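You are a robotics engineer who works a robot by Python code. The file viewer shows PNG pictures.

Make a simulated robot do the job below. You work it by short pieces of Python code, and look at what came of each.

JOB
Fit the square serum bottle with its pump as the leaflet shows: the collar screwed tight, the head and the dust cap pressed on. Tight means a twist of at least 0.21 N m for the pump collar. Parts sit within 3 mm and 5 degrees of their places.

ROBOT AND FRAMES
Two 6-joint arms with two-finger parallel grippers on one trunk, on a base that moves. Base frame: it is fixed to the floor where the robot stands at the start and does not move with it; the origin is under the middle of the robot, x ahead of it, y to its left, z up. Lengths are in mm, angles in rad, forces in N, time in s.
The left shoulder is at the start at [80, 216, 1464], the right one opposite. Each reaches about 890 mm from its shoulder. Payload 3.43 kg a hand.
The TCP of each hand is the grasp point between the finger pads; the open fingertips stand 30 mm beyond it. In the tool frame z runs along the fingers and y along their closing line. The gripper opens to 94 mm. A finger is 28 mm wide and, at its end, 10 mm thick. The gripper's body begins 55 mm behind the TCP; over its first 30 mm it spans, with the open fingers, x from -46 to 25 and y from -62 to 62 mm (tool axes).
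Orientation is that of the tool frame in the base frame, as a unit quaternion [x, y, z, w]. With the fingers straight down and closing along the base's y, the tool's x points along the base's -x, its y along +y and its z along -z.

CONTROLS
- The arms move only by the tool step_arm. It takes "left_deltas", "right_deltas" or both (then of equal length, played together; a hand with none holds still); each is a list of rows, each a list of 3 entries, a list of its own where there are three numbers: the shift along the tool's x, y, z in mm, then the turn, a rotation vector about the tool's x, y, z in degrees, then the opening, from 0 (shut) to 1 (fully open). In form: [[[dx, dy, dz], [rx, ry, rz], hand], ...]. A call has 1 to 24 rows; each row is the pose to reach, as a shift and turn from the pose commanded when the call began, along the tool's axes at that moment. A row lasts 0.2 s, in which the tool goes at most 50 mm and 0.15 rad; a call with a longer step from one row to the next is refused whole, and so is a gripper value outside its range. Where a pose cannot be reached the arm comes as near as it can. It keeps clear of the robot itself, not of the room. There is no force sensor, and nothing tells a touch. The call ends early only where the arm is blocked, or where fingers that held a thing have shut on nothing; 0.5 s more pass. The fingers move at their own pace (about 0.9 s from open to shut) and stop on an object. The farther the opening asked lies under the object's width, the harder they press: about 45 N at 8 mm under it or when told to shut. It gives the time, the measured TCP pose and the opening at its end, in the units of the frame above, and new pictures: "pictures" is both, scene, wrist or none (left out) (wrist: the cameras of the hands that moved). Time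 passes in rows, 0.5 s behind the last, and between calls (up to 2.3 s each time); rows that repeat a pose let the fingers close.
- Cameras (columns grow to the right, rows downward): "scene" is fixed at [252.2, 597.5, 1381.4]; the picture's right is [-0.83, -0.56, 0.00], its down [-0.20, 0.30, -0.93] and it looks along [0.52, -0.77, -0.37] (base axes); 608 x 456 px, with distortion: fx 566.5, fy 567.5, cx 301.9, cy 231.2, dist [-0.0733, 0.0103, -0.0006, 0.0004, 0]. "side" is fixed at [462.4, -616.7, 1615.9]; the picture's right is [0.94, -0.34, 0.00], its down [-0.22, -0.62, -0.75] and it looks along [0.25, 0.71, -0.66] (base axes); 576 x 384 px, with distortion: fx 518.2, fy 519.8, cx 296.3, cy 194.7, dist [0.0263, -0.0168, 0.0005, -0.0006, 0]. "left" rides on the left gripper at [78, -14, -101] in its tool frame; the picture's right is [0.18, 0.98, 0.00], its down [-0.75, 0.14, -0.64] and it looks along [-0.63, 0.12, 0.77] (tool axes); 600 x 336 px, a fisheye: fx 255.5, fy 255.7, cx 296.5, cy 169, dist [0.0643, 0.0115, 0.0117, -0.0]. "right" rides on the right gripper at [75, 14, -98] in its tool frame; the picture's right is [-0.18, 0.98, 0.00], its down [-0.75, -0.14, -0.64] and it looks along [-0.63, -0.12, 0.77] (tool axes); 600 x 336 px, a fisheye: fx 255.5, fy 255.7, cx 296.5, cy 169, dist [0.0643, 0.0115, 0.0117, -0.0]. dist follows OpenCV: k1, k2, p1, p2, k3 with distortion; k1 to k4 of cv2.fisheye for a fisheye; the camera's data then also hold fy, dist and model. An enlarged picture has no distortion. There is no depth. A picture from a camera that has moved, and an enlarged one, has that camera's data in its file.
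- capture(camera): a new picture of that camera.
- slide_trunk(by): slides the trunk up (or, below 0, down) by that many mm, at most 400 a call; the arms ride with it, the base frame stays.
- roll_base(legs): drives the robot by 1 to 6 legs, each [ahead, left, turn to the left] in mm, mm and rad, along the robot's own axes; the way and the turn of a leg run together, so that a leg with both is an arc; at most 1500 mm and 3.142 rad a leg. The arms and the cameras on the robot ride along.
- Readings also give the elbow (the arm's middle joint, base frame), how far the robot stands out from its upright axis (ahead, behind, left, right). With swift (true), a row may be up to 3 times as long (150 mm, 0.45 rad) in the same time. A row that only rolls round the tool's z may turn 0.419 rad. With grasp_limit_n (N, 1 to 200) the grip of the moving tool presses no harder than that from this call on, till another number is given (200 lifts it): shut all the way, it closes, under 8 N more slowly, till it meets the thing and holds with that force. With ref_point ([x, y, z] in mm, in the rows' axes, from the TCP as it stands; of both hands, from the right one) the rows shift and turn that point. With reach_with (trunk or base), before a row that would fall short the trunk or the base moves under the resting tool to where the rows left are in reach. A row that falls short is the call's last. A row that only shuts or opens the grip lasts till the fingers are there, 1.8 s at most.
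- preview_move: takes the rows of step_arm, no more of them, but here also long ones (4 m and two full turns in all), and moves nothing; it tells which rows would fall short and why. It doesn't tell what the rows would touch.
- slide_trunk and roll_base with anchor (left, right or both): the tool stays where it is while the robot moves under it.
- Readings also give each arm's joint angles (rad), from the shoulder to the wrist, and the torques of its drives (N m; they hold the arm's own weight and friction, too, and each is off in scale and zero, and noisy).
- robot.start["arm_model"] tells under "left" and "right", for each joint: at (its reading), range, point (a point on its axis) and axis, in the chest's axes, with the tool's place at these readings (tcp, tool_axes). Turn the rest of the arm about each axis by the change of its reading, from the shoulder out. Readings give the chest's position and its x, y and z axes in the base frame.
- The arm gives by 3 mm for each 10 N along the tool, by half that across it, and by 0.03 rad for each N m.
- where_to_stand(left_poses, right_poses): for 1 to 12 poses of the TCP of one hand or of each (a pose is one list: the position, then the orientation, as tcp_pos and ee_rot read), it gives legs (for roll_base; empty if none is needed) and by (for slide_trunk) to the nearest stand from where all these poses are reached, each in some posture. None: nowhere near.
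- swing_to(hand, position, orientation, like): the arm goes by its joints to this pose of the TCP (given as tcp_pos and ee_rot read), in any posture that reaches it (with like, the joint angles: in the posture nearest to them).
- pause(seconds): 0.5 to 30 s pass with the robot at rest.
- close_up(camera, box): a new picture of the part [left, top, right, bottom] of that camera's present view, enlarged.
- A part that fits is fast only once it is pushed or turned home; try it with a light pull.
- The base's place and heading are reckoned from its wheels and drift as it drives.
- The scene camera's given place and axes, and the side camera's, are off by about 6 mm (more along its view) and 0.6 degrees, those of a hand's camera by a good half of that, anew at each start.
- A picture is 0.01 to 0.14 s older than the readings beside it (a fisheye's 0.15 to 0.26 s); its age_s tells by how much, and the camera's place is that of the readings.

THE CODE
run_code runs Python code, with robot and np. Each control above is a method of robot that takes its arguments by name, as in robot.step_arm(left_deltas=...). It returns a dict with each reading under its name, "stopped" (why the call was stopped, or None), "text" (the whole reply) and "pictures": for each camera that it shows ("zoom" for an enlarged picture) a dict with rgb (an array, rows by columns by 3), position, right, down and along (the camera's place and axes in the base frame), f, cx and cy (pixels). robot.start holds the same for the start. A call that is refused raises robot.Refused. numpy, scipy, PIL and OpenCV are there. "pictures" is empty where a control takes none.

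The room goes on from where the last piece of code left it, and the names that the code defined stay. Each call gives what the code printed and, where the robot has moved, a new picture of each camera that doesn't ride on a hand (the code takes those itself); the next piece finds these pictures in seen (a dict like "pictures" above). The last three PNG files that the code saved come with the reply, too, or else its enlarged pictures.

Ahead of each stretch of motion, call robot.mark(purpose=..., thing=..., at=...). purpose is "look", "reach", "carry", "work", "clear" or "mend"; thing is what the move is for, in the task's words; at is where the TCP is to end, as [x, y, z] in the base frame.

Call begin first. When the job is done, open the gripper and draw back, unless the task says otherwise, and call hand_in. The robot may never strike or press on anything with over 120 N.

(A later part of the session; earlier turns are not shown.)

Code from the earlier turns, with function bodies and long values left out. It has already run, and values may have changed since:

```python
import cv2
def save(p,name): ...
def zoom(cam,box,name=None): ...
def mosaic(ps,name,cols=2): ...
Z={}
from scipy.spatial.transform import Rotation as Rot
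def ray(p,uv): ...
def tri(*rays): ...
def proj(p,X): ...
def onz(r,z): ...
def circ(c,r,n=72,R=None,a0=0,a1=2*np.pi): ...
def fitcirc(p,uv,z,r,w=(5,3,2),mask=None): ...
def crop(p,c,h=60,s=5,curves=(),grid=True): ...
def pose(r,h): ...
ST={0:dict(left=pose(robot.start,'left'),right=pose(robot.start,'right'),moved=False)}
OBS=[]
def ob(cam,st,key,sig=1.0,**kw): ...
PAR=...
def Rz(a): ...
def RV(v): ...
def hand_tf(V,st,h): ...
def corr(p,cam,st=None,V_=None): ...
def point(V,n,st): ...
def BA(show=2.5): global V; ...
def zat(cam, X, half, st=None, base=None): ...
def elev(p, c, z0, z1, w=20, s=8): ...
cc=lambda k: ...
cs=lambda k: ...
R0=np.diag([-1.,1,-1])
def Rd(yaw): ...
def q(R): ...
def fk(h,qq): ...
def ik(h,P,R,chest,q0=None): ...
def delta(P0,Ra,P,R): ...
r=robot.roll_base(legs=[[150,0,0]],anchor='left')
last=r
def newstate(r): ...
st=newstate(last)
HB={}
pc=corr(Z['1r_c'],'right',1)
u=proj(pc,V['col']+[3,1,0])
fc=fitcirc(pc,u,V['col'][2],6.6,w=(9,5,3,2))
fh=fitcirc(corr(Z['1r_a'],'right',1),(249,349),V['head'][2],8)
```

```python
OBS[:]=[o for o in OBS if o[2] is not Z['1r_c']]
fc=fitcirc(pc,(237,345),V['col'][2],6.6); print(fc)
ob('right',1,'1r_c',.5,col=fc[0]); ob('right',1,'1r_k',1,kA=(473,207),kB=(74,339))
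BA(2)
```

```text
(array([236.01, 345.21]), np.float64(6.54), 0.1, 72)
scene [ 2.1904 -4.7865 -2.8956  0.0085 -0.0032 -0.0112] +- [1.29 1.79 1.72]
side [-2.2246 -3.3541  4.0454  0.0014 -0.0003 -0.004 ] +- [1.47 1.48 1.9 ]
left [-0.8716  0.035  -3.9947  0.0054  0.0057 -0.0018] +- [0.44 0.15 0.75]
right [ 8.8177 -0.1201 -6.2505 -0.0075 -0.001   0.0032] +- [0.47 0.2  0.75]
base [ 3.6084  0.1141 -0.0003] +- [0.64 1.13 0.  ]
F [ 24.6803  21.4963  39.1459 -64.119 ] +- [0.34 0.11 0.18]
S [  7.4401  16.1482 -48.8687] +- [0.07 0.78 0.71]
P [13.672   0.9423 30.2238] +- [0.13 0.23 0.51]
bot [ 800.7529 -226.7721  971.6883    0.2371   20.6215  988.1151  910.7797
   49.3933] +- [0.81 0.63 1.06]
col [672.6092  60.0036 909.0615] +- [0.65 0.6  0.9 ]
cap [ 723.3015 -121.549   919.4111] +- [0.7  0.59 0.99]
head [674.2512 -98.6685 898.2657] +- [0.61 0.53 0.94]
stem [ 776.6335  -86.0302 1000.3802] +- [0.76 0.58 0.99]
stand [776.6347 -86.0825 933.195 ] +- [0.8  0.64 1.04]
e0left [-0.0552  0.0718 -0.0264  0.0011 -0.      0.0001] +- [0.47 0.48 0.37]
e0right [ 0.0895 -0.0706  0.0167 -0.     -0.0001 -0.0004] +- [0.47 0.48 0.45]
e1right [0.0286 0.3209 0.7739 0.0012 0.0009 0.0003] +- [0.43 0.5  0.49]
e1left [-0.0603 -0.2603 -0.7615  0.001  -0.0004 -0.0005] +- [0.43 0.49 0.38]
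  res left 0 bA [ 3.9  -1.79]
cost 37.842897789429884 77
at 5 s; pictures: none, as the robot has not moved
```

```python
CMD=[np.array(last['right_tcp_pos'],float),R0.copy(),1.0]
LOG=[]
def play(seq,**kw):
    # seq: list of (P,R,grip) in the base frame
    global last
    rows=[delta(CMD[0],CMD[1],P,R)+[float(g)] for P,R,g in seq]
    r=robot.step_arm(right_deltas=rows,**kw); last=r
    CMD[:]=[np.array(seq[-1][0],float),seq[-1][1],seq[-1][2]]
    t,R,o=pose(r,'right'); LOG.append((CMD[0].copy(),CMD[1].copy(),r))
    print('stopped:',r['stopped'],'| t',r['t'],'tcp',t,'err',t-CMD[0],'rot err deg',np.degrees(Rot.from_matrix(R@CMD[1].T).as_rotvec()),'open',o,'\n   tq',r['right_joint torques'],'q',r['right_joint angles'],'chest',r['chest position'])
    return r
def path(pts,R=None,g=None,n=None,v=32,blend=25):
    # smooth way from the commanded pose through pts, corners rounded
    W=[CMD[0]]+[np.array(p,float) for p in pts]; D=[W[0]]
    for i in range(1,len(W)-1):
        a,b,c=W[i-1],W[i],W[i+1]; la,lc=np.linalg.norm(a-b),np.linalg.norm(c-b)
        bl=blend[i-1] if isinstance(blend,(list,tuple)) else blend; b1,b2=bl if isinstance(bl,tuple) else (bl,bl)
        p0=b+(a-b)/la*min(b1,la*(1 if i==1 else .5)); p2=b+(c-b)/lc*min(b2,lc*(1 if i==len(W)-2 else .5))
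        D+=[(1-t)**2*p0+2*t*(1-t)*b+t*t*p2 for t in np.linspace(0,1,20)]
    D=np.array(D+[W[-1]]); s=np.r_[0,np.cumsum(np.linalg.norm(np.diff(D,axis=0),axis=1)+1e-9)]
    R=CMD[1] if R is None else R; rv=Rot.from_matrix(CMD[1].T@R).as_rotvec(); g=CMD[2] if g is None else g
    if n is None: n=int(max(2,np.ceil(s[-1]/v)+1,np.ceil(np.linalg.norm(rv)/.1)))
    out=[]
    for k in range(1,n+1):
        t=k/n; u=.3*t+.7*(3*t*t-2*t**3)
        out.append((np.array([np.interp(u*s[-1],s,D[:,j]) for j in range(3)]),CMD[1]@RV(rv*u),g))
    return out
Y=0.237
robot.mark(purpose='reach',thing='pump',at=[776.6,-86,1042])
r=play(path([[776.6,-86,1062],[776.6,-86,1042]],Rd(Y),0.36,blend=[(70,20)]))
def look(targets,hh=40):
    st=newstate(last); HB[st]=robot.capture(camera='right')['pictures']['right']; ks=[]
    for nm,cam,X in targets:
        k=f'{st}{nm}'; ks.append(k)
        Z[k]=zat('right',X,hh,st,HB[st]) if cam=='right' else zat(cam,X,38 if cam=='scene' else 32)
    print('state',st,ks); return st,ks
T=CMD[0]
st,ks=look([('c','scene',T+[0,0,20]),('s','side',T+[0,-15,30]),('r','right',V['stem']-[0,0,30])])
mosaic([Z[ks[0]],Z[ks[1]]],'a.png'); mosaic([Z[ks[2]],HB[st]],'b.png')
```

```text
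stopped: None | t 7.1 tcp [ 777.1  -85.3 1042.1] err [0.5 0.7 0.1] rot err deg [-0.23 -0.03 -0.14] open 33.7 
   tq [1.0, 19.77, -0.21, 9.02, 0.19, 0.06, -0.03] q [-0.236, 0.62, 0.0, 1.122, -0.003, -1.742, 0.0] chest [152.6, -0.4, 1503.4]
state 2 ['2c', '2s', '2r']
at 7 s; pictures: scene, side, a.png, b.png
```

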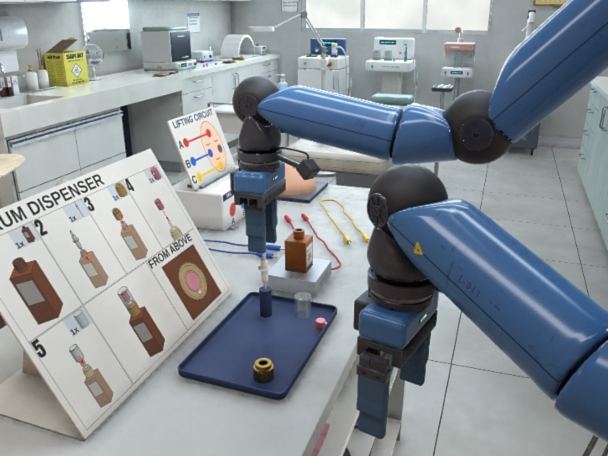

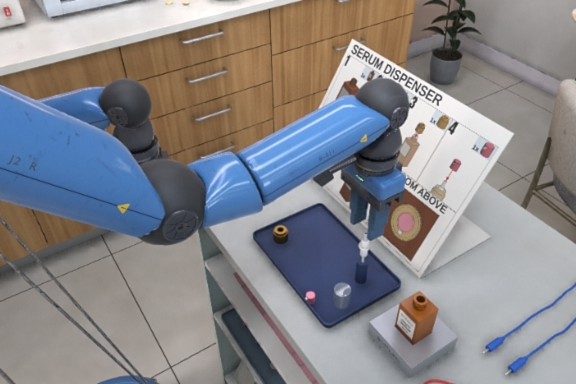

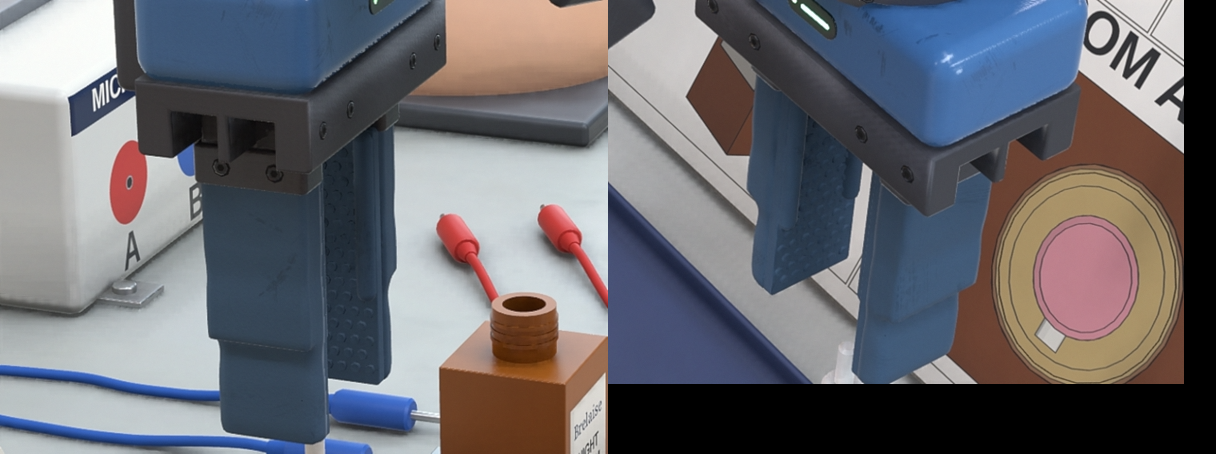

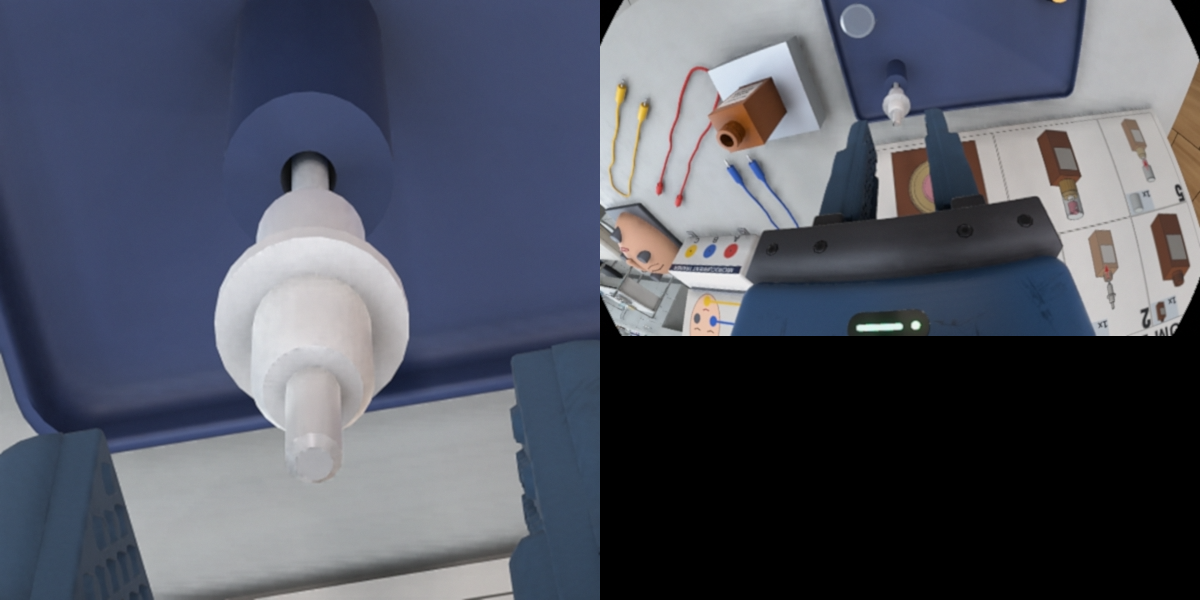

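```python
ob('scene',2,'2c',1,right_Fpo=(323,131),right_Fpi=(351,109),right_Fmi=(413,61),right_Fmo=(437,42),right_Spm=(220,167),right_Spp=(274,174))
ob('side',2,'2s',1,right_Fpo=(105,5),right_Fpi=(147,41),right_Fmi=(253,134),right_Fmo=(299,174))
ob('side',2,'2s',2,right_Ppp=(164,294))
ob('right',2,'2r',2,stem=(314,463))
ob('right',2,'2r',3,right_Pmp=(103,430),right_Ppp=(511,356))
Z['2rn']=zat('right',point(V,'neck',0)-[0,0,20],45,2,HB[2]); Z['2rc']=zat('right',V['cap'],25,2,HB[2])
def auto(key,cam,st,n,r,sig=.5,add=True,X=None,**kw):
    pc=corr(Z[key],cam,st); X=point(V,n,st) if X is None else X; u=proj(pc,X); f=fitcirc(pc,u,X[2],r,**kw); print(key,n,'pred',u,'fit',f,'->',onz(ray(pc,f[0]),X[2]))
    if add and f[2]<.35: ob(cam,st,key,sig,**{n:f[0]})
    return f
auto('2rn','right',2,'neck',6.75,w=(9,5,3,2)); auto('2r','right',2,'stand',10.2,1,w=(9,5,3,2),mask=lambda P:P[:,1]<215)
mosaic([Z['2rn'],Z['2rc']],'a.png')
OBS[:]=[o for o in OBS if not(o[0]=='left' and o[3]=='bA')]
BA(2)
```

```text
2rn neck pred [279.06 385.62] fit (array([282.21, 384.45]), np.float64(6.84), 0.1, 72) -> [ 800.48 -226.16  988.12]
2r stand pred [301.59 182.18] fit (array([307.78, 178.05]), np.float64(10.49), 0.19, 46) -> [776.07 -85.36 933.2 ]
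scene [ 1.7252 -3.9159 -1.8564  0.0088 -0.0035 -0.0119] +- [1.05 1.26 1.36]
side [-1.9681 -4.1538  4.0012  0.0022  0.0001 -0.0038] +- [1.27 1.25 1.57]
left [-0.4514  0.0034 -4.4241  0.0053  0.0051 -0.0015] +- [0.31 0.13 0.68]
right [ 9.2918  0.0937 -6.6241 -0.0047 -0.002   0.0042] +- [0.32 0.16 0.68]
base [3.4617 0.0619 0.0001] +- [0.63 1.11 0.  ]
F [ 24.8829  21.5672  39.2868 -64.4338] +- [0.24 0.08 0.12]
S [  7.4683  16.06   -48.9862] +- [0.06 0.5  0.62]
P [13.7192  1.148  30.242 ] +- [0.11 0.19 0.51]
bot [ 800.5313 -227.16    972.0322    0.2358   20.6527  988.5467  911.1802
   49.3955] +- [0.55 0.47 0.79]
col [672.5173  59.9518 909.326 ] +- [0.47 0.47 0.76]
cap [ 723.1315 -121.8039  919.7232] +- [0.5  0.47 0.79]
head [674.0779 -98.8714 898.5401] +- [0.45 0.43 0.77]
stem [ 776.6883  -85.8674 1000.6778] +- [0.52 0.43 0.78]
stand [776.2201 -86.0667 933.5117] +- [0.54 0.43 0.82]
e0left [-0.0488 -0.0638  0.0034  0.0014 -0.     -0.0001] +- [0.47 0.47 0.35]
e0right [ 0.0818  0.0644  0.2231  0.0007 -0.0005 -0.0001] +- [0.47 0.48 0.46]
e1right [0.0119 0.2038 0.6935 0.0039 0.0012 0.0011] +- [0.37 0.4  0.42]
e1left [-0.2369 -0.2819 -0.7469  0.0013 -0.0002 -0.0003] +- [0.42 0.45 0.35]
e2right [ 0.1932  0.1268 -0.2076 -0.0027 -0.0003 -0.0016] +- [0.39 0.36 0.4 ]
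  res right 2 stem [-5.31 -1.43]
  res right 2 right_Pmp [-25.39   0.67]
  res right 2 right_Ppp [-15.6    1.34]
cost 70.58926386333228 92
at 7 s; pictures: a.png
```

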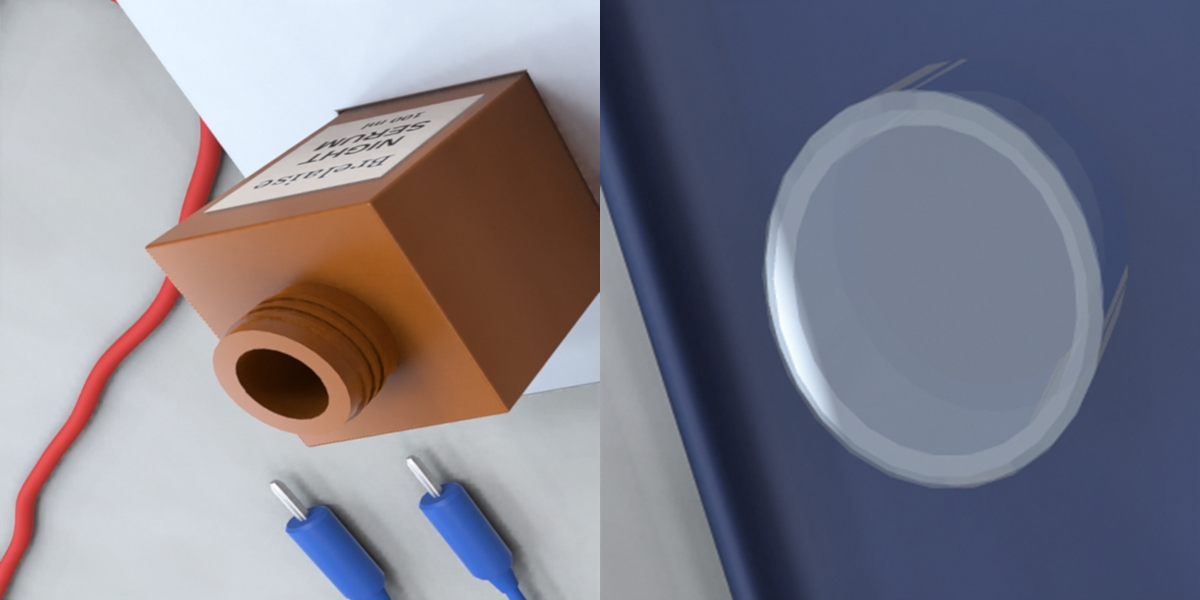

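```python
Z['2w']=zoom('right',[200,80,400,270])
pc=corr(Z['2w'],'right',2)
names=['right_Fmi','right_Fpi','right_Pmp','right_Ppp','right_Pmm','right_Ppm','stem','stand']
P=np.array([proj(pc,point(V,n,2)) for n in names]); print(P)
Z['2x']=zoom('right',[250,80,350,170]); pc2=corr(Z['2x'],'right',2); P2=np.array([proj(pc2,point(V,n,2)) for n in names]); print(P2)
def over(p,*curves,col=(0,255,0),rad=2):
    im=p['rgb'].copy()
    for cu in curves:
        for u in np.atleast_2d(cu): cv2.circle(im,(int(round(u[0]*16)),int(round(u[1]*16))),int(rad*16),col,-1,cv2.LINE_AA,4)
    return im
mosaic([over(pc,P),over(pc2,P2)],'a.png')
for k in ['2r','2w','2x','r_f1','r_f2']: print(k,Z[k]['f'],Z[k]['cx'],Z[k]['cy'])
```

```text
[[ 52.01 503.96]
 [466.23 455.15]
 [196.56 145.05]
 [360.78 116.23]
 [227.04 243.79]
 [374.88 220.42]
 [287.39 157.2 ]
 [286.89  45.96]]
[[-214.62 1030.46]
 [ 649.84  928.59]
 [  87.05  281.44]
 [ 429.77  221.28]
 [ 150.65  487.5 ]
 [ 459.18  438.73]
 [ 276.6   306.79]
 [ 275.56   74.65]]
2r 1788.2 311.0 775.0
2w 702.9 288.3 280.4
2x 1466.9 278.5 563.9
r_f1 872.5 622.0 193.1
r_f2 760.5 -100.3 295.9
at 7 s; pictures: a.png
```

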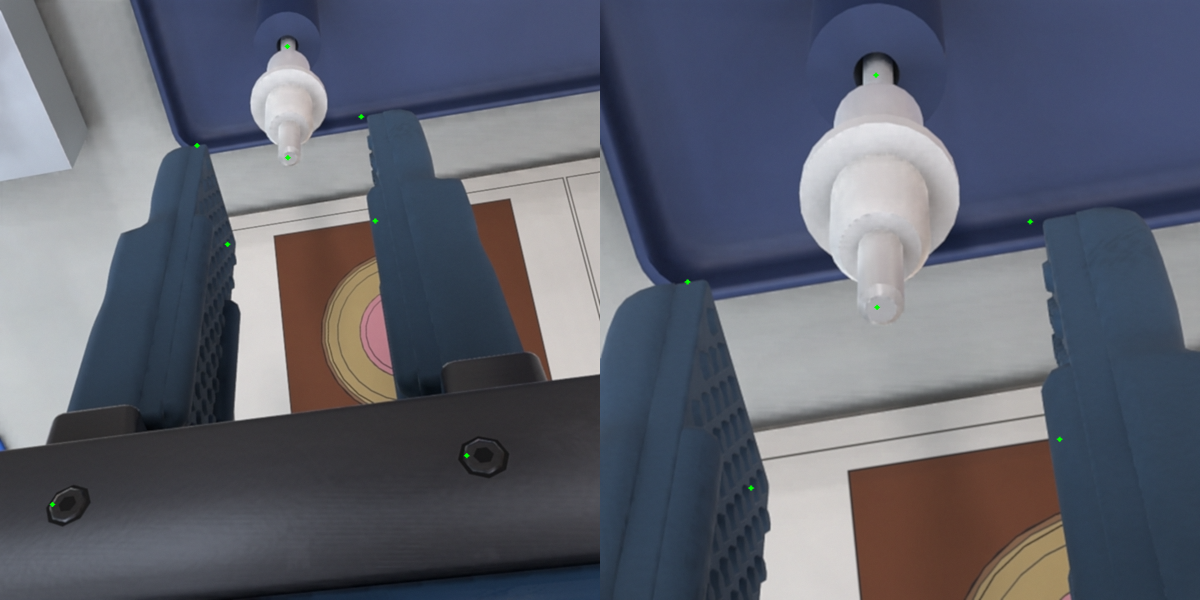

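```python
with np.printoptions(precision=4):
  for k,s_,h in [('r_f1',0,'right'),('r_c',0,'right'),('1r_a',1,'right'),('1r_c',1,'right'),('2r',2,'right'),('2rn',2,'right'),('2w',2,'right'),('l_f1',0,'left'),('1l_b2',1,'left')]:
    t,R,o=ST[s_][h]; p=Z[k]; print(k,p['position'],R.T@(p['position']-t),R.T@p['right'],R.T@p['along'])
r=robot.capture(camera='right'); print(r.keys(), r['text'])
print(last['right_ee_rot'])
```

```text
r_f1 [ 396.1 -249.6 1099.4] [ 75.7  13.3 -99.5] [-0.1847  0.9828  0.0004] [-0.6306 -0.1188  0.767 ]
r_c [ 396.1 -249.6 1099.4] [ 75.7  13.3 -99.5] [-0.1847  0.9828  0.0004] [-0.6306 -0.1188  0.767 ]
1r_a [ 549.6 -248.2 1137.9] [ 74.5  15.2 -98.8] [-0.1858  0.9826  0.0028] [-0.6291 -0.1212  0.7678]
1r_c [ 549.6 -248.2 1137.9] [ 74.5  15.2 -98.8] [-0.1858  0.9826  0.0028] [-0.6291 -0.1212  0.7678]
2r [ 700.2  -88.1 1141.6] [ 75.4914  14.7546 -99.5241] [-0.1828  0.9831 -0.0024] [-0.6319 -0.1157  0.7664]
2rn [ 700.2  -88.1 1141.6] [ 75.4914  14.7546 -99.5241] [-0.1828  0.9831 -0.0024] [-0.6319 -0.1157  0.7664]
2w [ 700.2  -88.1 1141.6] [ 75.4914  14.7546 -99.5241] [-0.1828  0.9831 -0.0024] [-0.6319 -0.1157  0.7664]
l_f1 [ 367.1  100.4 1100. ] [  79.2     -13.703  -101.4728] [ 0.1832  0.9831 -0.0027] [-0.631   0.1196  0.7666]
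1l_b2 [ 371.1  101.6 1100. ] [  79.3     -13.501  -100.4732] [ 0.1843  0.9829 -0.0016] [-0.6318  0.1196  0.7659]
dict_keys(['stopped', 'text', 'taken', 'pictures']) taken
[-0.117, 0.993, -0.002, 0.0]
at 7 s; pictures: none, as the robot has not moved
```

```python
def mount(pos,right,along):
    a=np.array(along);a/=np.linalg.norm(a);r=np.array(right);r-=a*(a@r);r/=np.linalg.norm(r);return np.array(pos),np.stack([r,np.cross(a,r),a],1)
MNT={'right':mount([75.2,14.3,-98.5],[-.1845,.9828,0],[-.6305,-.1186,.767]),'left':mount([78.5,-13.8,-101.],[.184,.983,0],[-.631,.119,.7665])}
def toolpose(V,st,h='right'):
    t,R,o=ST[st][h]; H,b=hand_tf(V,st,h); return H@t+b,H@R
def corr(p,cam,st=None,V_=None):
    V_=V if V_ is None else V_
    q=dict(p); c=V_[cam]
    if cam in('scene','side'):
        A=RV(c[3:]); q['position']=p['position']+c[:3]
        for k in('right','down','along'): q[k]=A@p[k]
    else:
        t,R=(np.zeros(3),np.eye(3)) if st=='tool' else toolpose(V_,st,cam); m,M=MNT[cam]
        q['position']=t+R@(m+c[:3]); A=R@RV(c[3:])@M
        q['right'],q['down'],q['along']=A.T
    return q
for s_ in range(40):
    for h in('left','right'):
        if f'e{s_}{h}' in PAR: PAR[f'e{s_}{h}']=(np.zeros(6),[.5]*3+[.002]*3)
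ob('right',2,'2w',1.5,right_Fmi=(67,504),right_Fpi=(483,455))
ob('right',2,'2rn',1.5,bA=(371,203),bB=(146,246),bC=(508,413))
BA(2)
def intool(X,st): t,R=toolpose(V,st); return R.T@(np.array(X)-t)
print('stem in tool',intool(V['stem'],2),'stand',intool(V['stand'],2),'tool',toolpose(V,2)[0],'cmd',CMD[0], np.degrees(Rot.from_matrix(toolpose(V,2)[1]@CMD[1].T).as_rotvec()))
```

```text
scene [ 3.0855 -3.63   -3.6347  0.0064 -0.0025 -0.0128] +- [1.07 1.27 1.32]
side [-2.7671 -4.3744  5.3237  0.0006  0.0001 -0.0048] +- [1.28 1.25 1.51]
left [-0.1983  0.1158 -4.0703  0.0035  0.0051 -0.0004] +- [0.3  0.13 0.66]
right [ 9.3181 -0.978  -6.7536 -0.006  -0.0031  0.0035] +- [0.31 0.15 0.66]
base [ 3.2267  0.692  -0.002 ] +- [0.65 1.25 0.  ]
F [ 24.4772  21.5509  39.2585 -63.6575] +- [0.23 0.08 0.12]
S [  7.461   16.5629 -48.5045] +- [0.06 0.49 0.62]
P [13.6722  0.7736 30.2318] +- [0.11 0.15 0.51]
bot [ 800.6279 -228.2059  971.789     0.2349   20.6684  988.2909  910.8881
   49.4418] +- [0.54 0.47 0.77]
col [672.5975  59.1366 908.8081] +- [0.46 0.47 0.74]
cap [ 723.1764 -122.7931  919.385 ] +- [0.5  0.47 0.77]
head [674.1217 -99.9171 898.1767] +- [0.44 0.42 0.75]
stem [ 776.8175  -87.0719 1000.3717] +- [0.5  0.4  0.75]
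stand [776.4679 -87.5112 933.0758] +- [0.52 0.42 0.8 ]
e0left [-0.0068  0.037   0.3155  0.0012 -0.0003 -0.0002] +- [0.47 0.48 0.34]
e0right [ 0.0375 -0.03    0.0065 -0.     -0.0001 -0.0003] +- [0.47 0.48 0.46]
e1right [ 0.1882  0.3641 -0.0067  0.0014  0.0015 -0.0004] +- [0.38 0.41 0.36]
e1left [-0.2102 -0.3804 -0.3941  0.0016 -0.0004 -0.0012] +- [0.42 0.46 0.34]
e2right [-0.0099  0.0618  0.0598  0.0001 -0.0002  0.0005] +- [0.38 0.36 0.39]
cost 36.58807580775567 97
stem in tool [ 0.68 -1.56 41.79] stand [  1.1   -1.64 109.09] tool [ 777.09  -85.24 1042.16] cmd [ 776.6  -86.  1042. ] [-0.22 -0.04 -0.11]
at 7 s; pictures: none, as the robot has not moved
```

```python
G=np.array([776.3,-87.8,1005.3])
robot.mark(purpose='reach',thing='pump',at=G.tolist())
seq=path([[776.3,-87.8,1025],G],g=0.26,n=4,blend=8)
r=play(seq+[(G,CMD[1],0.0)],grasp_limit_n=20)
st,ks=look([('c','scene',V['stem']-[0,0,40]),('s','side',V['stem']-[0,0,40]),('r','right',V['stem']-[0,0,30])])
mosaic([Z[k] for k in ks],'a.png')
```

```text
stopped: None | t 9.5 tcp [ 776.5  -87.8 1006.8] err [0.2 0.  1.5] rot err deg [-0.25  0.2  -0.03] open 11.4 
   tq [0.35, 20.62, -0.22, 8.4, 0.09, 0.05, 0.01] q [-0.23, 0.62, 0.0, 1.009, -0.003, -1.632, -0.007] chest [152.6, -0.4, 1503.4]
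state 3 ['3c', '3s', '3r']
at 10 s; pictures: scene, side, a.png
```

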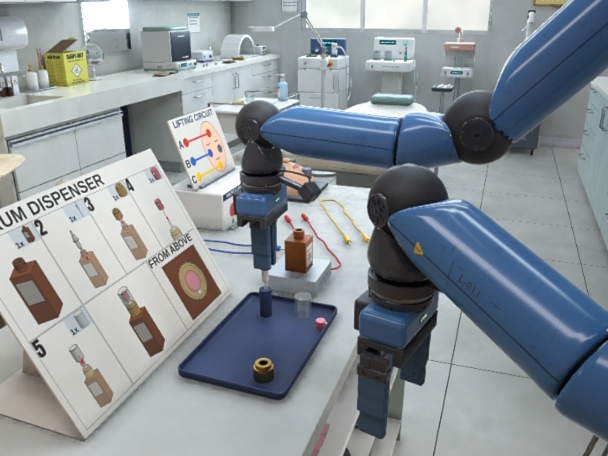

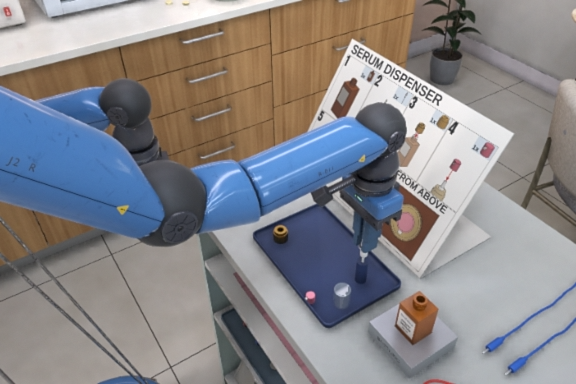

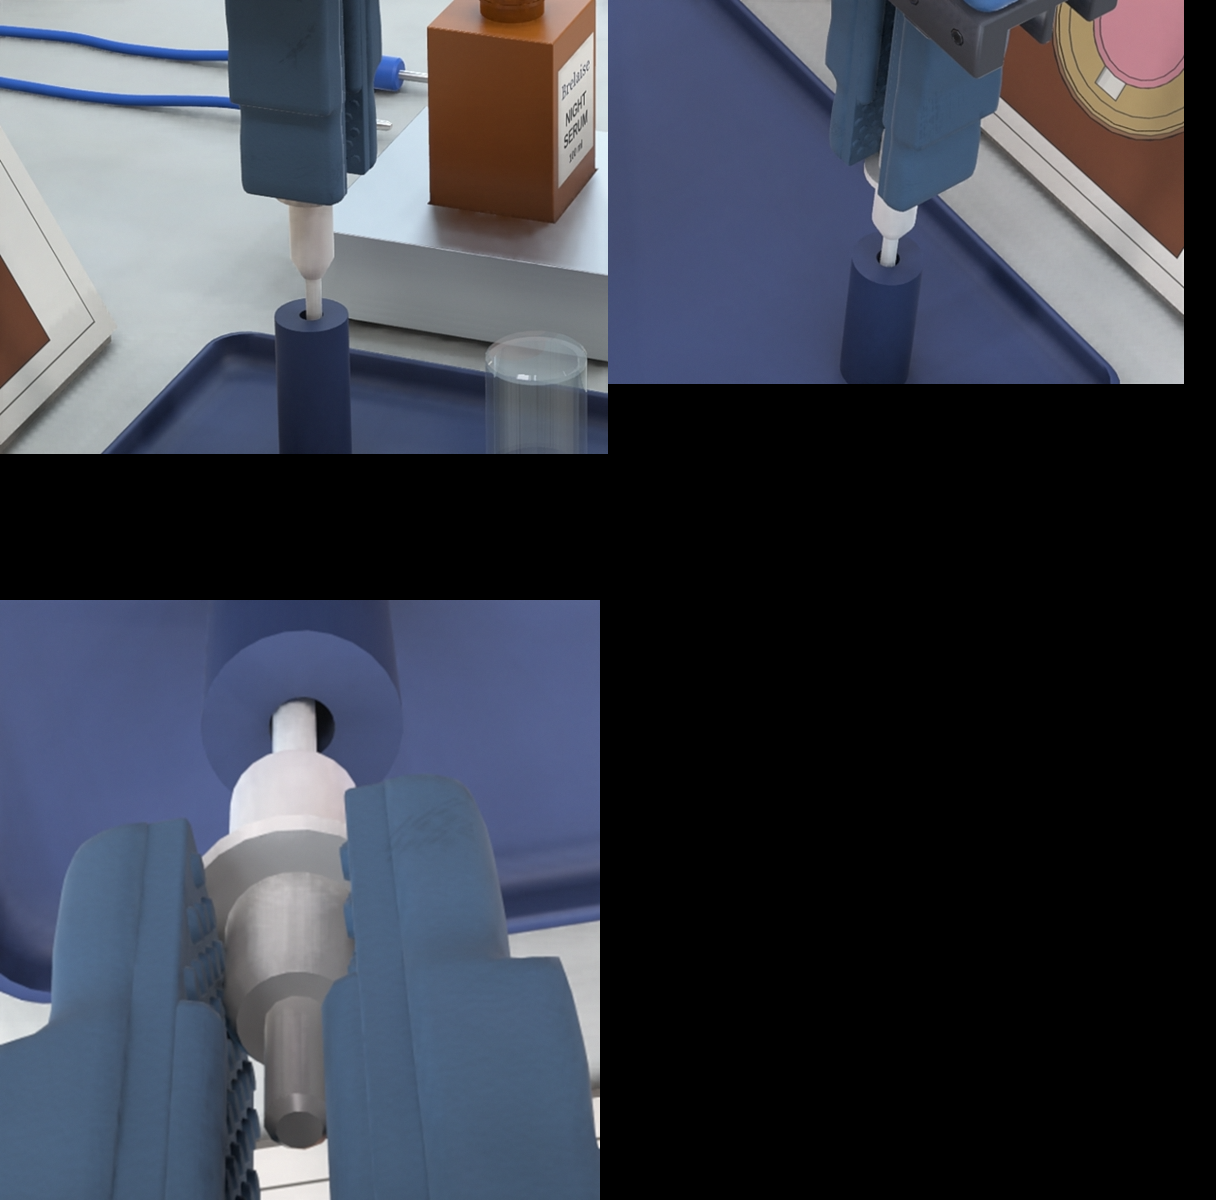

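```python
N=point(V,'neck',0)
T=np.array([N[0]-.3,N[1]-.2,1116])
robot.mark(purpose='carry',thing='pump',at=T.tolist())
seq=path([[776.4,-87.4,1122],[T[0],T[1],1126],T],blend=[(58,65),(25,10)],v=28)
print(np.array([s[0] for s in seq]))
r=play(seq)
st,ks=look([('c','scene',N+[0,0,50]),('s','side',N+[0,0,50]),('r','right',N+[0,0,40]),('c2','scene',N+[0,0,150]),('s2','side',N+[0,0,170])],hh=45)
mosaic([Z[k] for k in ks[:2]+ks[3:]],'a.png'); save(Z[ks[2]],'b.png')
```

```text
[[ 776.31  -87.76 1017.28]
 [ 776.33  -87.69 1037.38]
 [ 776.35  -87.6  1063.57]
 [ 777.31  -93.01 1093.06]
 [ 781.03 -114.72 1115.72]
 [ 786.24 -145.39 1123.5 ]
 [ 791.3  -175.19 1124.49]
 [ 795.68 -201.   1125.22]
 [ 799.02 -220.69 1123.83]
 [ 800.33 -228.41 1116.  ]]
stopped: None | t 11.9 tcp [ 800.8 -229.4 1117.3] err [ 0.47 -0.99  1.3 ] rot err deg [-0.14  0.21 -0.03] open 11.4 
   tq [0.64, 21.38, -0.43, 8.72, 0.01, 0.09, -0.04] q [0.024, 0.689, 0.0, 1.232, -0.003, -1.925, -0.262] chest [152.8, -0.6, 1503.4]
state 4 ['4c', '4s', '4r', '4c2', '4s2']
at 12 s; pictures: scene, side, a.png, b.png
```

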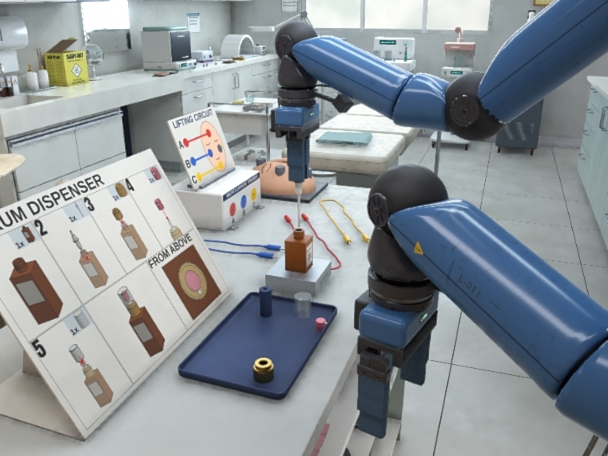

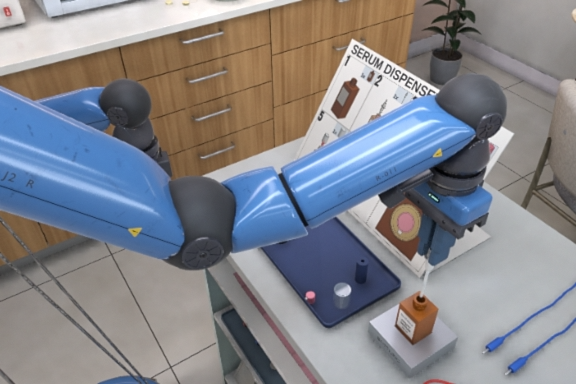

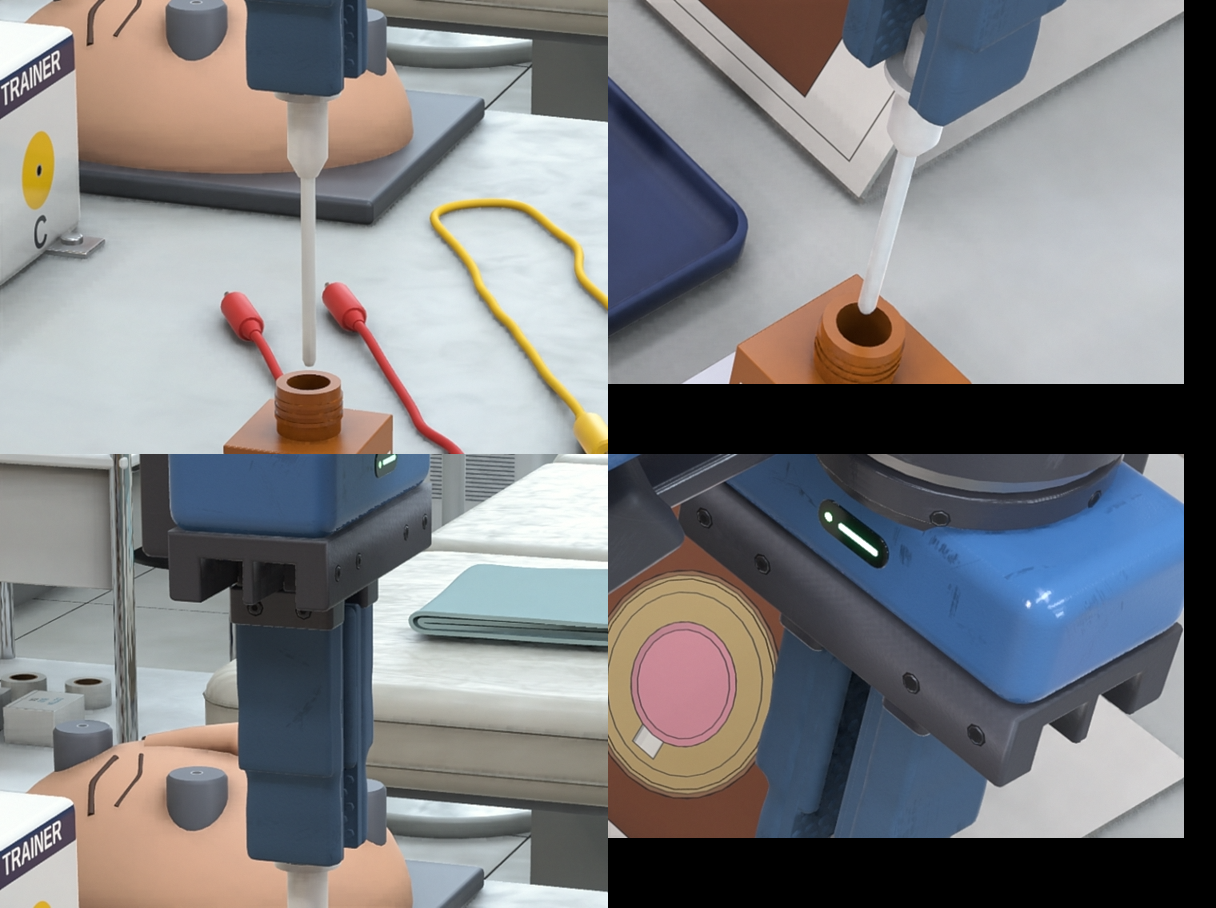

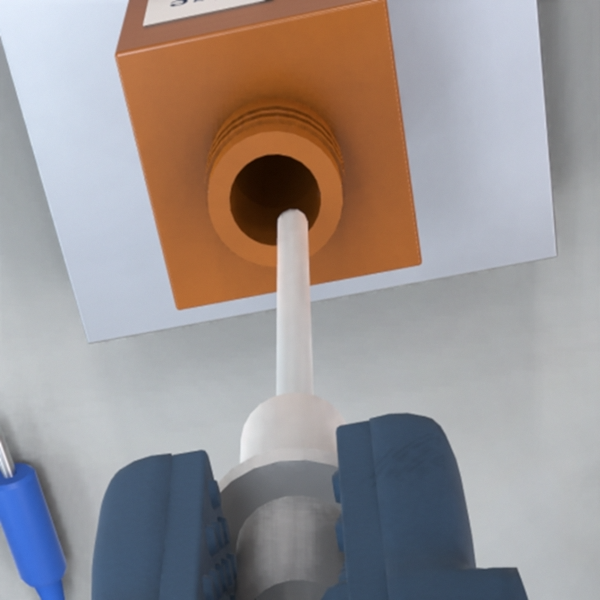

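```python
Z['4r2']=zat('right',N+[0,0,40],45,4,HB[4]); Z['4c3']=zat('scene',N+[0,0,50],38); Z['4s3']=zat('side',N+[0,0,50],34)
mosaic([elev(cc('4c3'),N,975,1095),elev(cs('4s3'),N,975,1095),Z['4r2']['rgb'][:,130:450]],'a.png',3)
auto('4r','right',4,'neck',6.75,w=(14,9,5,3,2),add=False,mask=lambda P:P[:,1]<225);auto('4r2','right',4,'neck',6.75,w=(14,9,5,3,2),add=False,mask=lambda P:P[:,1]<225)
print(Z['4r']['position'],Z['4r2']['position'])
```

```text
4r neck pred [295.59 207.15] fit (array([292.68, 197.36]), np.float64(7.52), 0.74, 33) -> [ 799.18 -228.72  988.29]
4r2 neck pred [295.59 207.15] fit (array([287.83, 203.49]), np.float64(8.11), 0.62, 26) -> [ 800.13 -229.4   988.29]
[ 724.3 -232.2 1215.8] [ 724.3 -232.2 1215.8]
at 12 s; pictures: a.png
```

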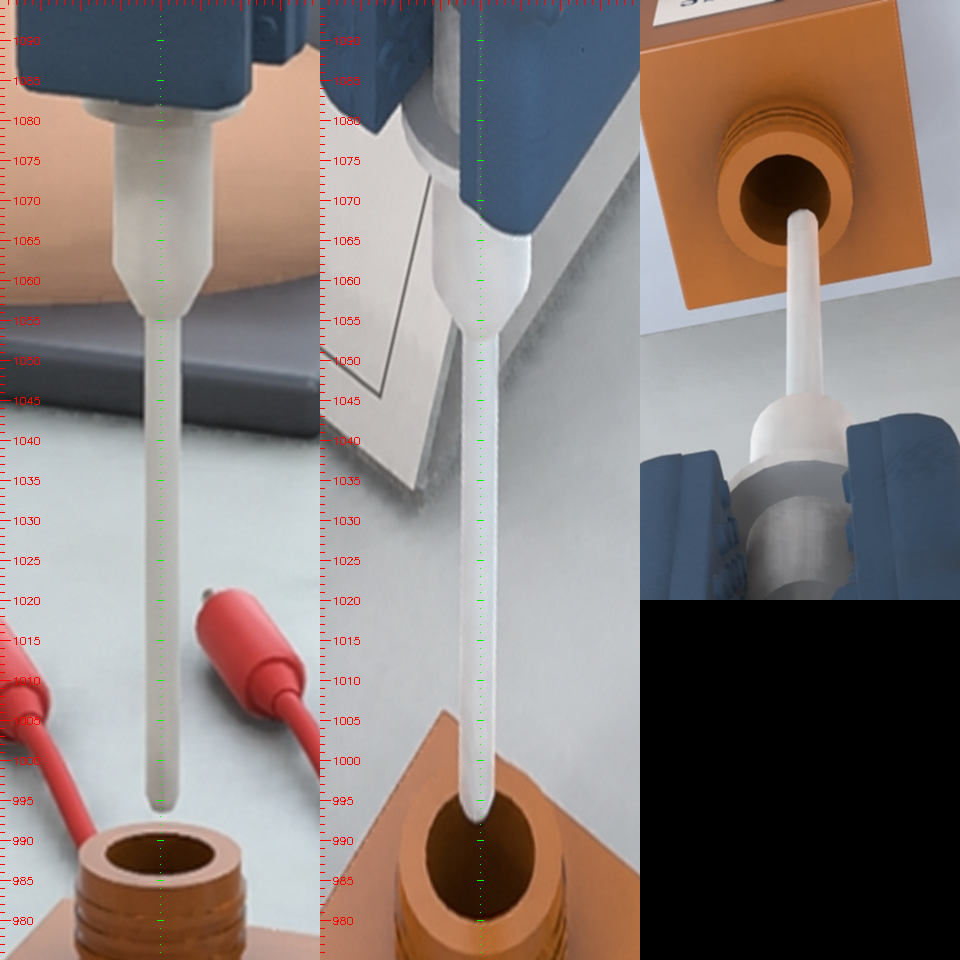

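```python
print([(k,Z[k]['age_s']) for k in ['4c','4s','4r','4r2','4c3','4s3']])
Z['4r3']=zat('right',N+[0,0,40],45,4,HB[4]); 
for k in ['4r','4r2','4r3']: print(fitcirc(corr(Z[k],'right',4),(275,200),N[2],6.75,mask=lambda P:P[:,1]<225), Z[k]['f'],Z[k]['cx'],Z[k]['cy'])
h=robot.capture(camera='right')['pictures']['right']
pc=corr(h,'right',4); u=proj(pc,N); print(u)
X=np.array([N,N+[0,0,6],N+[0,0,68]]+[point(V,n,4) for n in ['bA','bB','bC','bD','kC','kD']])
mosaic([crop(corr(HB[4],'right',4),u+[0,15],50,6,[proj(pc,X)]),crop(pc,u+[0,15],50,6,[proj(pc,X)]),over(Z['4r3'],proj(corr(Z['4r3'],'right',4),X)),h],'a.png')
```

```text
[('4c', 0.118), ('4s', 0.122), ('4r', 0.205), ('4r2', 0.205), ('4c3', 0.118), ('4s3', 0.122)]
(array([274.79, 200.41]), np.float64(6.81), 0.1, 50) 1560.3 276.7 771.5
(array([274.78, 200.41]), np.float64(6.82), 0.1, 50) 1560.3 276.7 771.5
(array([274.78, 200.39]), np.float64(6.81), 0.1, 50) 1560.3 276.7 771.5
[299.49  79.56]
at 12 s; pictures: a.png
```

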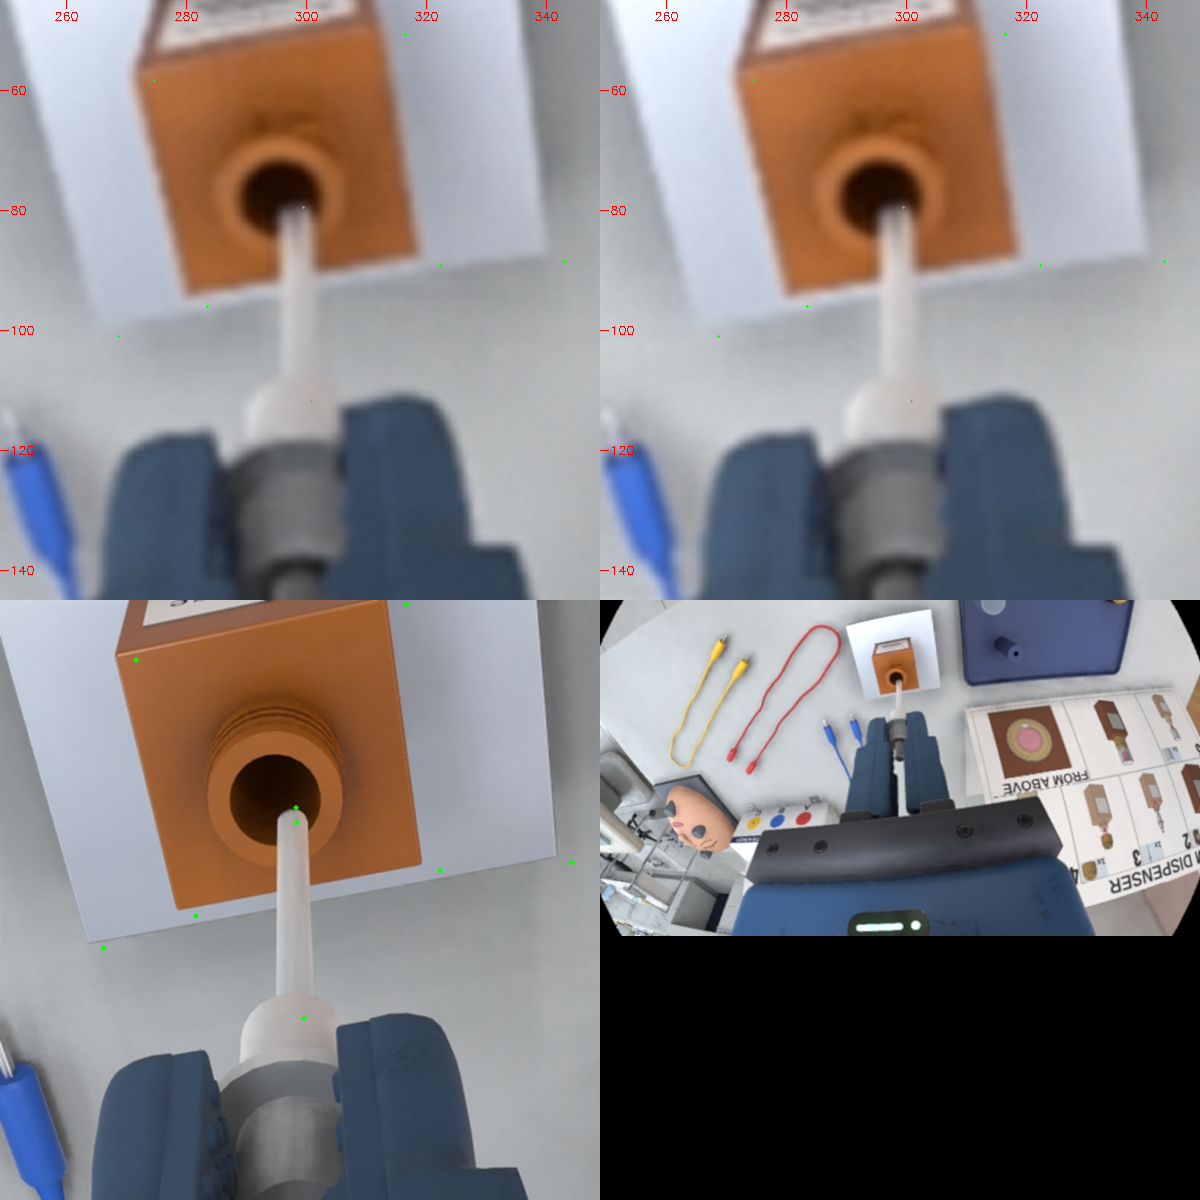

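```python
last=robot.pause(seconds=0.5); print(last['t'],pose(last,'right')[0],last['right_ee_rot'],last['right_joint torques'])
st,ks=look([('c','scene',N+[0,0,50]),('s','side',N+[0,0,45]),('r','right',N+[0,0,40]),('c2','scene',N+[0,0,150]),('s2','side',N+[0,0,170])],hh=45)
mosaic([elev(cc('5c'),N,975,1095),elev(cs('5s'),N,975,1095),Z['5r']['rgb'][:,130:450]],'a.png',3)
def screws(key,cam,st,names=('Fpo','Fpi','Fmi','Fmo')):
    pc=corr(Z[key],cam,st); return [crop(pc,proj(pc,point(V,'right_'+n,st)),20,6,[proj(pc,point(V,'right_'+n,st))]) for n in names]
mosaic(screws('5c2','scene',5)+screws('5s2','side',5),'b.png',4)
```

```text
12.4 [ 800.7 -229.1 1117.7] [-0.118, 0.993, -0.002, -0.002] [0.59, 20.56, -0.22, 8.83, 0.07, 0.04, -0.02]
state 5 ['5c', '5s', '5r', '5c2', '5s2']
at 12 s; pictures: scene, side, a.png, b.png
```

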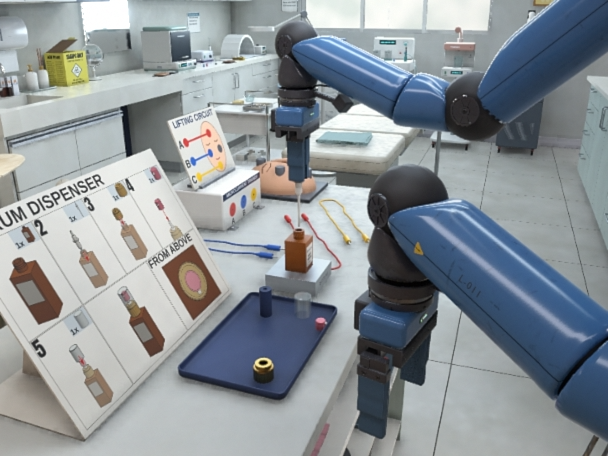

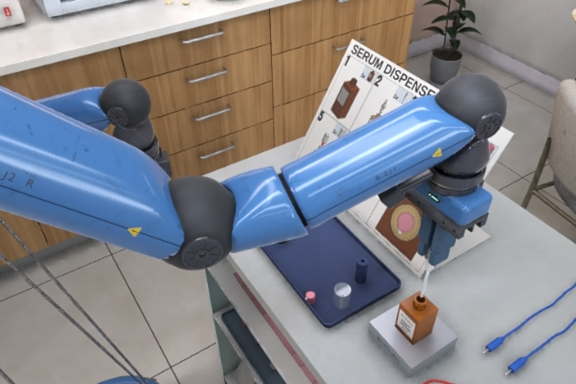

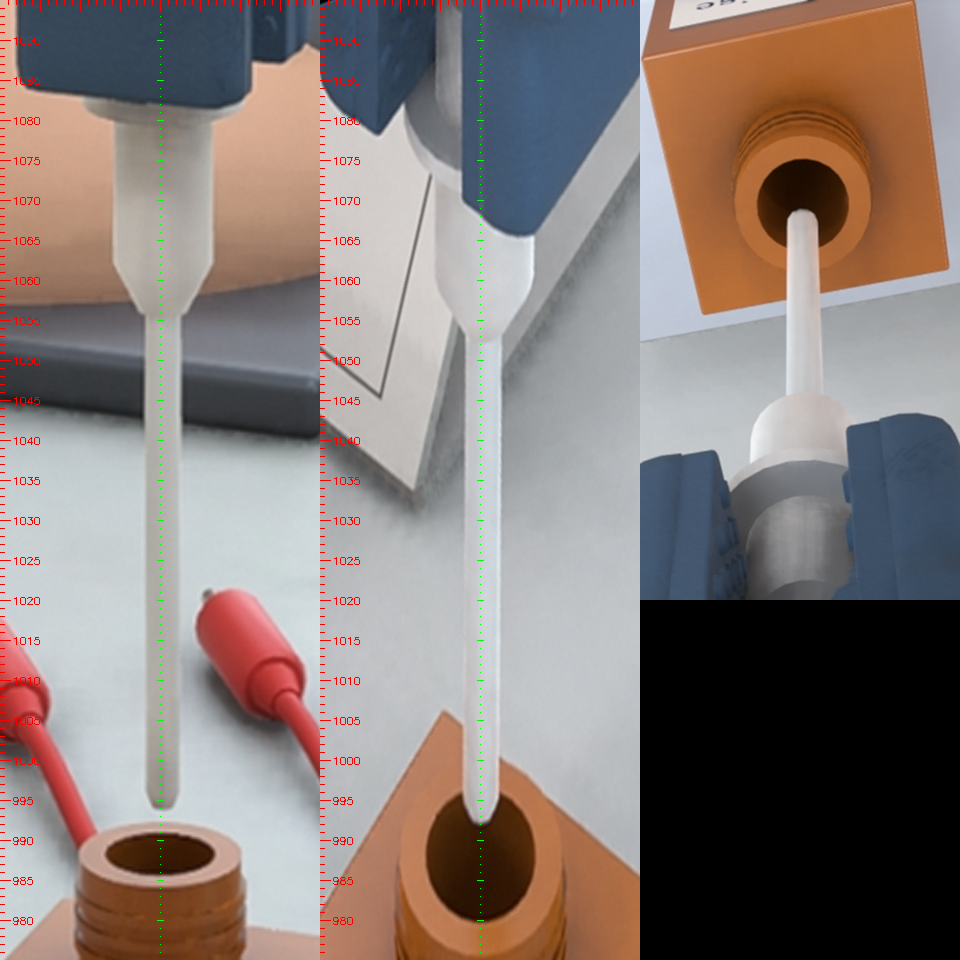

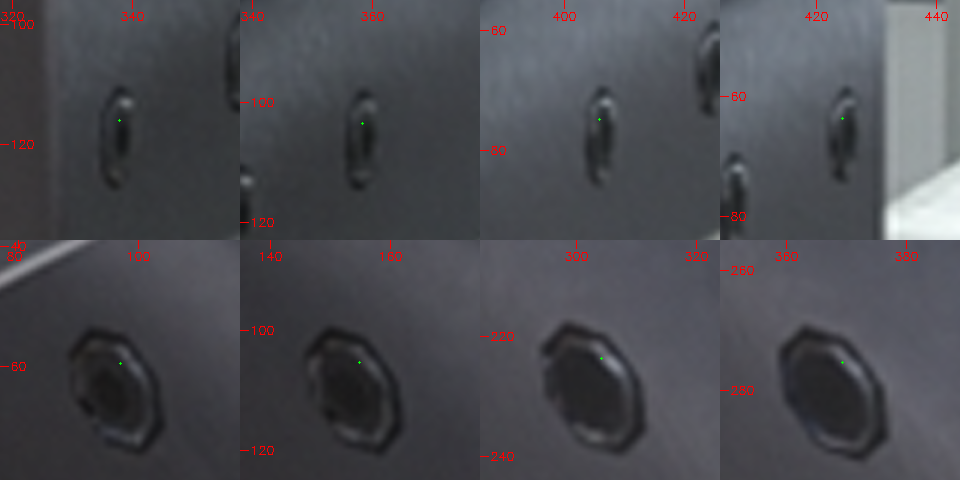

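```python
ob('scene',5,'5c2',1,right_Fpo=(338,119),right_Fpi=(358.7,106.3),right_Fmi=(406.3,77.5),right_Fmo=(424.8,66.5))
ob('side',5,'5s2',1.5,right_Fpo=(95.5,64.5),right_Fpi=(153,110.3),right_Fmi=(302,229),right_Fmo=(367,281))
auto('5r','right',5,'neck',6.75,mask=lambda P:P[:,1]<225)
Z['5rs']=zat('right',V['stand'],25,5,HB[5]); auto('5rs','right',5,'stand',10.2,1,w=(9,5,3,2))
ST[100]=ST[2]; PAR['e100right']=(np.zeros(6),[2]*3+[.004]*3)
OBS[:]=[(o[0],100)+o[2:] if (o[0]=='right' and o[1]==2) else o for o in OBS]
def newstate(r):
    k=max(s for s in ST if s<100)+1; ST[k]=dict(left=pose(r,'left'),right=pose(r,'right'),moved=True); return k
C0=np.array([CMD[0][0],CMD[0][1]+.6]); print(C0)
robot.mark(purpose='carry',thing='pump',at=[*C0,1021.8])
r=play([(np.r_[C0,z],CMD[1],0) for z in (1108,1090,1070,1054,1043,1033,1025,1021.8)])
st,ks=look([('c','scene',N+[0,0,20]),('s','side',N+[0,0,20]),('r','right',N+[0,0,0])],hh=45)
mosaic([elev(cc(ks[0]),N,960,1030),elev(cs(ks[1]),N,960,1030),Z[ks[2]]['rgb'][:,130:450]],'a.png',3)
BA(2.5)
```

```text
5r neck pred [295.24 206.64] fit (array([292.46, 205.22]), np.float64(6.9), 0.09, 46) -> [ 800.43 -228.64  988.29]
5rs stand pred [278.87 321.59] fit (array([281.21, 315.46]), np.float64(10.53), 0.2, 72) -> [775.76 -87.5  933.08]
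[ 800.33 -227.81]
stopped: None | t 14.2 tcp [ 800.6 -228.4 1023.3] err [ 0.27 -0.59  1.5 ] rot err deg [-0.24  0.09 -0.03] open 11.4 
   tq [0.61, 19.12, -0.21, 7.78, 0.14, 0.12, -0.07] q [0.021, 0.653, 0.0, 1.004, -0.003, -1.658, -0.257] chest [152.5, -0.3, 1503.5]
state 6 ['6c', '6s', '6r']
scene [ 2.7054 -3.6015 -3.9941  0.0059 -0.0029 -0.0126] +- [1.03 1.14 1.31]
side [-3.2771 -3.4894  6.9703 -0.0014  0.     -0.0055] +- [1.2  1.01 1.32]
left [-0.0657  0.1232 -3.8802  0.0034  0.0041 -0.0003] +- [0.28 0.13 0.65]
right [ 9.4796 -0.9288 -6.4904 -0.0057 -0.0051  0.0041] +- [0.29 0.15 0.65]
base [ 3.0822  0.7551 -0.0022] +- [0.65 1.24 0.  ]
F [ 24.6125  21.5384  39.2366 -63.555 ] +- [0.21 0.07 0.11]
S [  7.4701  16.2245 -48.1813] +- [0.06 0.46 0.61]
P [13.6676  0.7405 30.2321] +- [0.11 0.15 0.51]
bot [ 800.746  -228.456   971.9323    0.2348   20.6797  988.4417  910.9856
   49.4667] +- [0.44 0.37 0.73]
col [672.6879  58.8378 908.6794] +- [0.43 0.43 0.71]
cap [ 723.253  -123.0566  919.4195] +- [0.44 0.42 0.74]
head [ 674.1797 -100.1818  898.1864] +- [0.41 0.38 0.72]
stem [ 776.8407  -87.2078 1000.4171] +- [0.44 0.37 0.72]
stand [776.5104 -87.6282 933.1786] +- [0.48 0.4  0.76]
e0left [ 0.0416  0.0575  0.3909  0.0009  0.0002 -0.0002] +- [0.47 0.48 0.33]
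e0right [-0.0121 -0.0499 -0.0963 -0.0006  0.0003 -0.0001] +- [0.47 0.48 0.46]
e1right [ 0.1376  0.3262  0.1365  0.0007  0.0028 -0.    ] +- [0.34 0.34 0.35]
e1left [-0.2779 -0.3826 -0.322   0.0013  0.     -0.0013] +- [0.42 0.46 0.33]
e2right [ 0.0878  0.01    0.3294 -0.0002  0.0003 -0.0002] +- [0.32 0.31 0.33]
e100right [-0.3314 -0.041   0.4388 -0.0001 -0.0004  0.0021] +- [0.51 0.42 0.56]
e5right [ 0.0409  0.0825 -0.5031  0.0006 -0.0018 -0.0002] +- [0.34 0.33 0.37]
cost 40.35265564111535 107
at 14 s; pictures: scene, side, a.png
```

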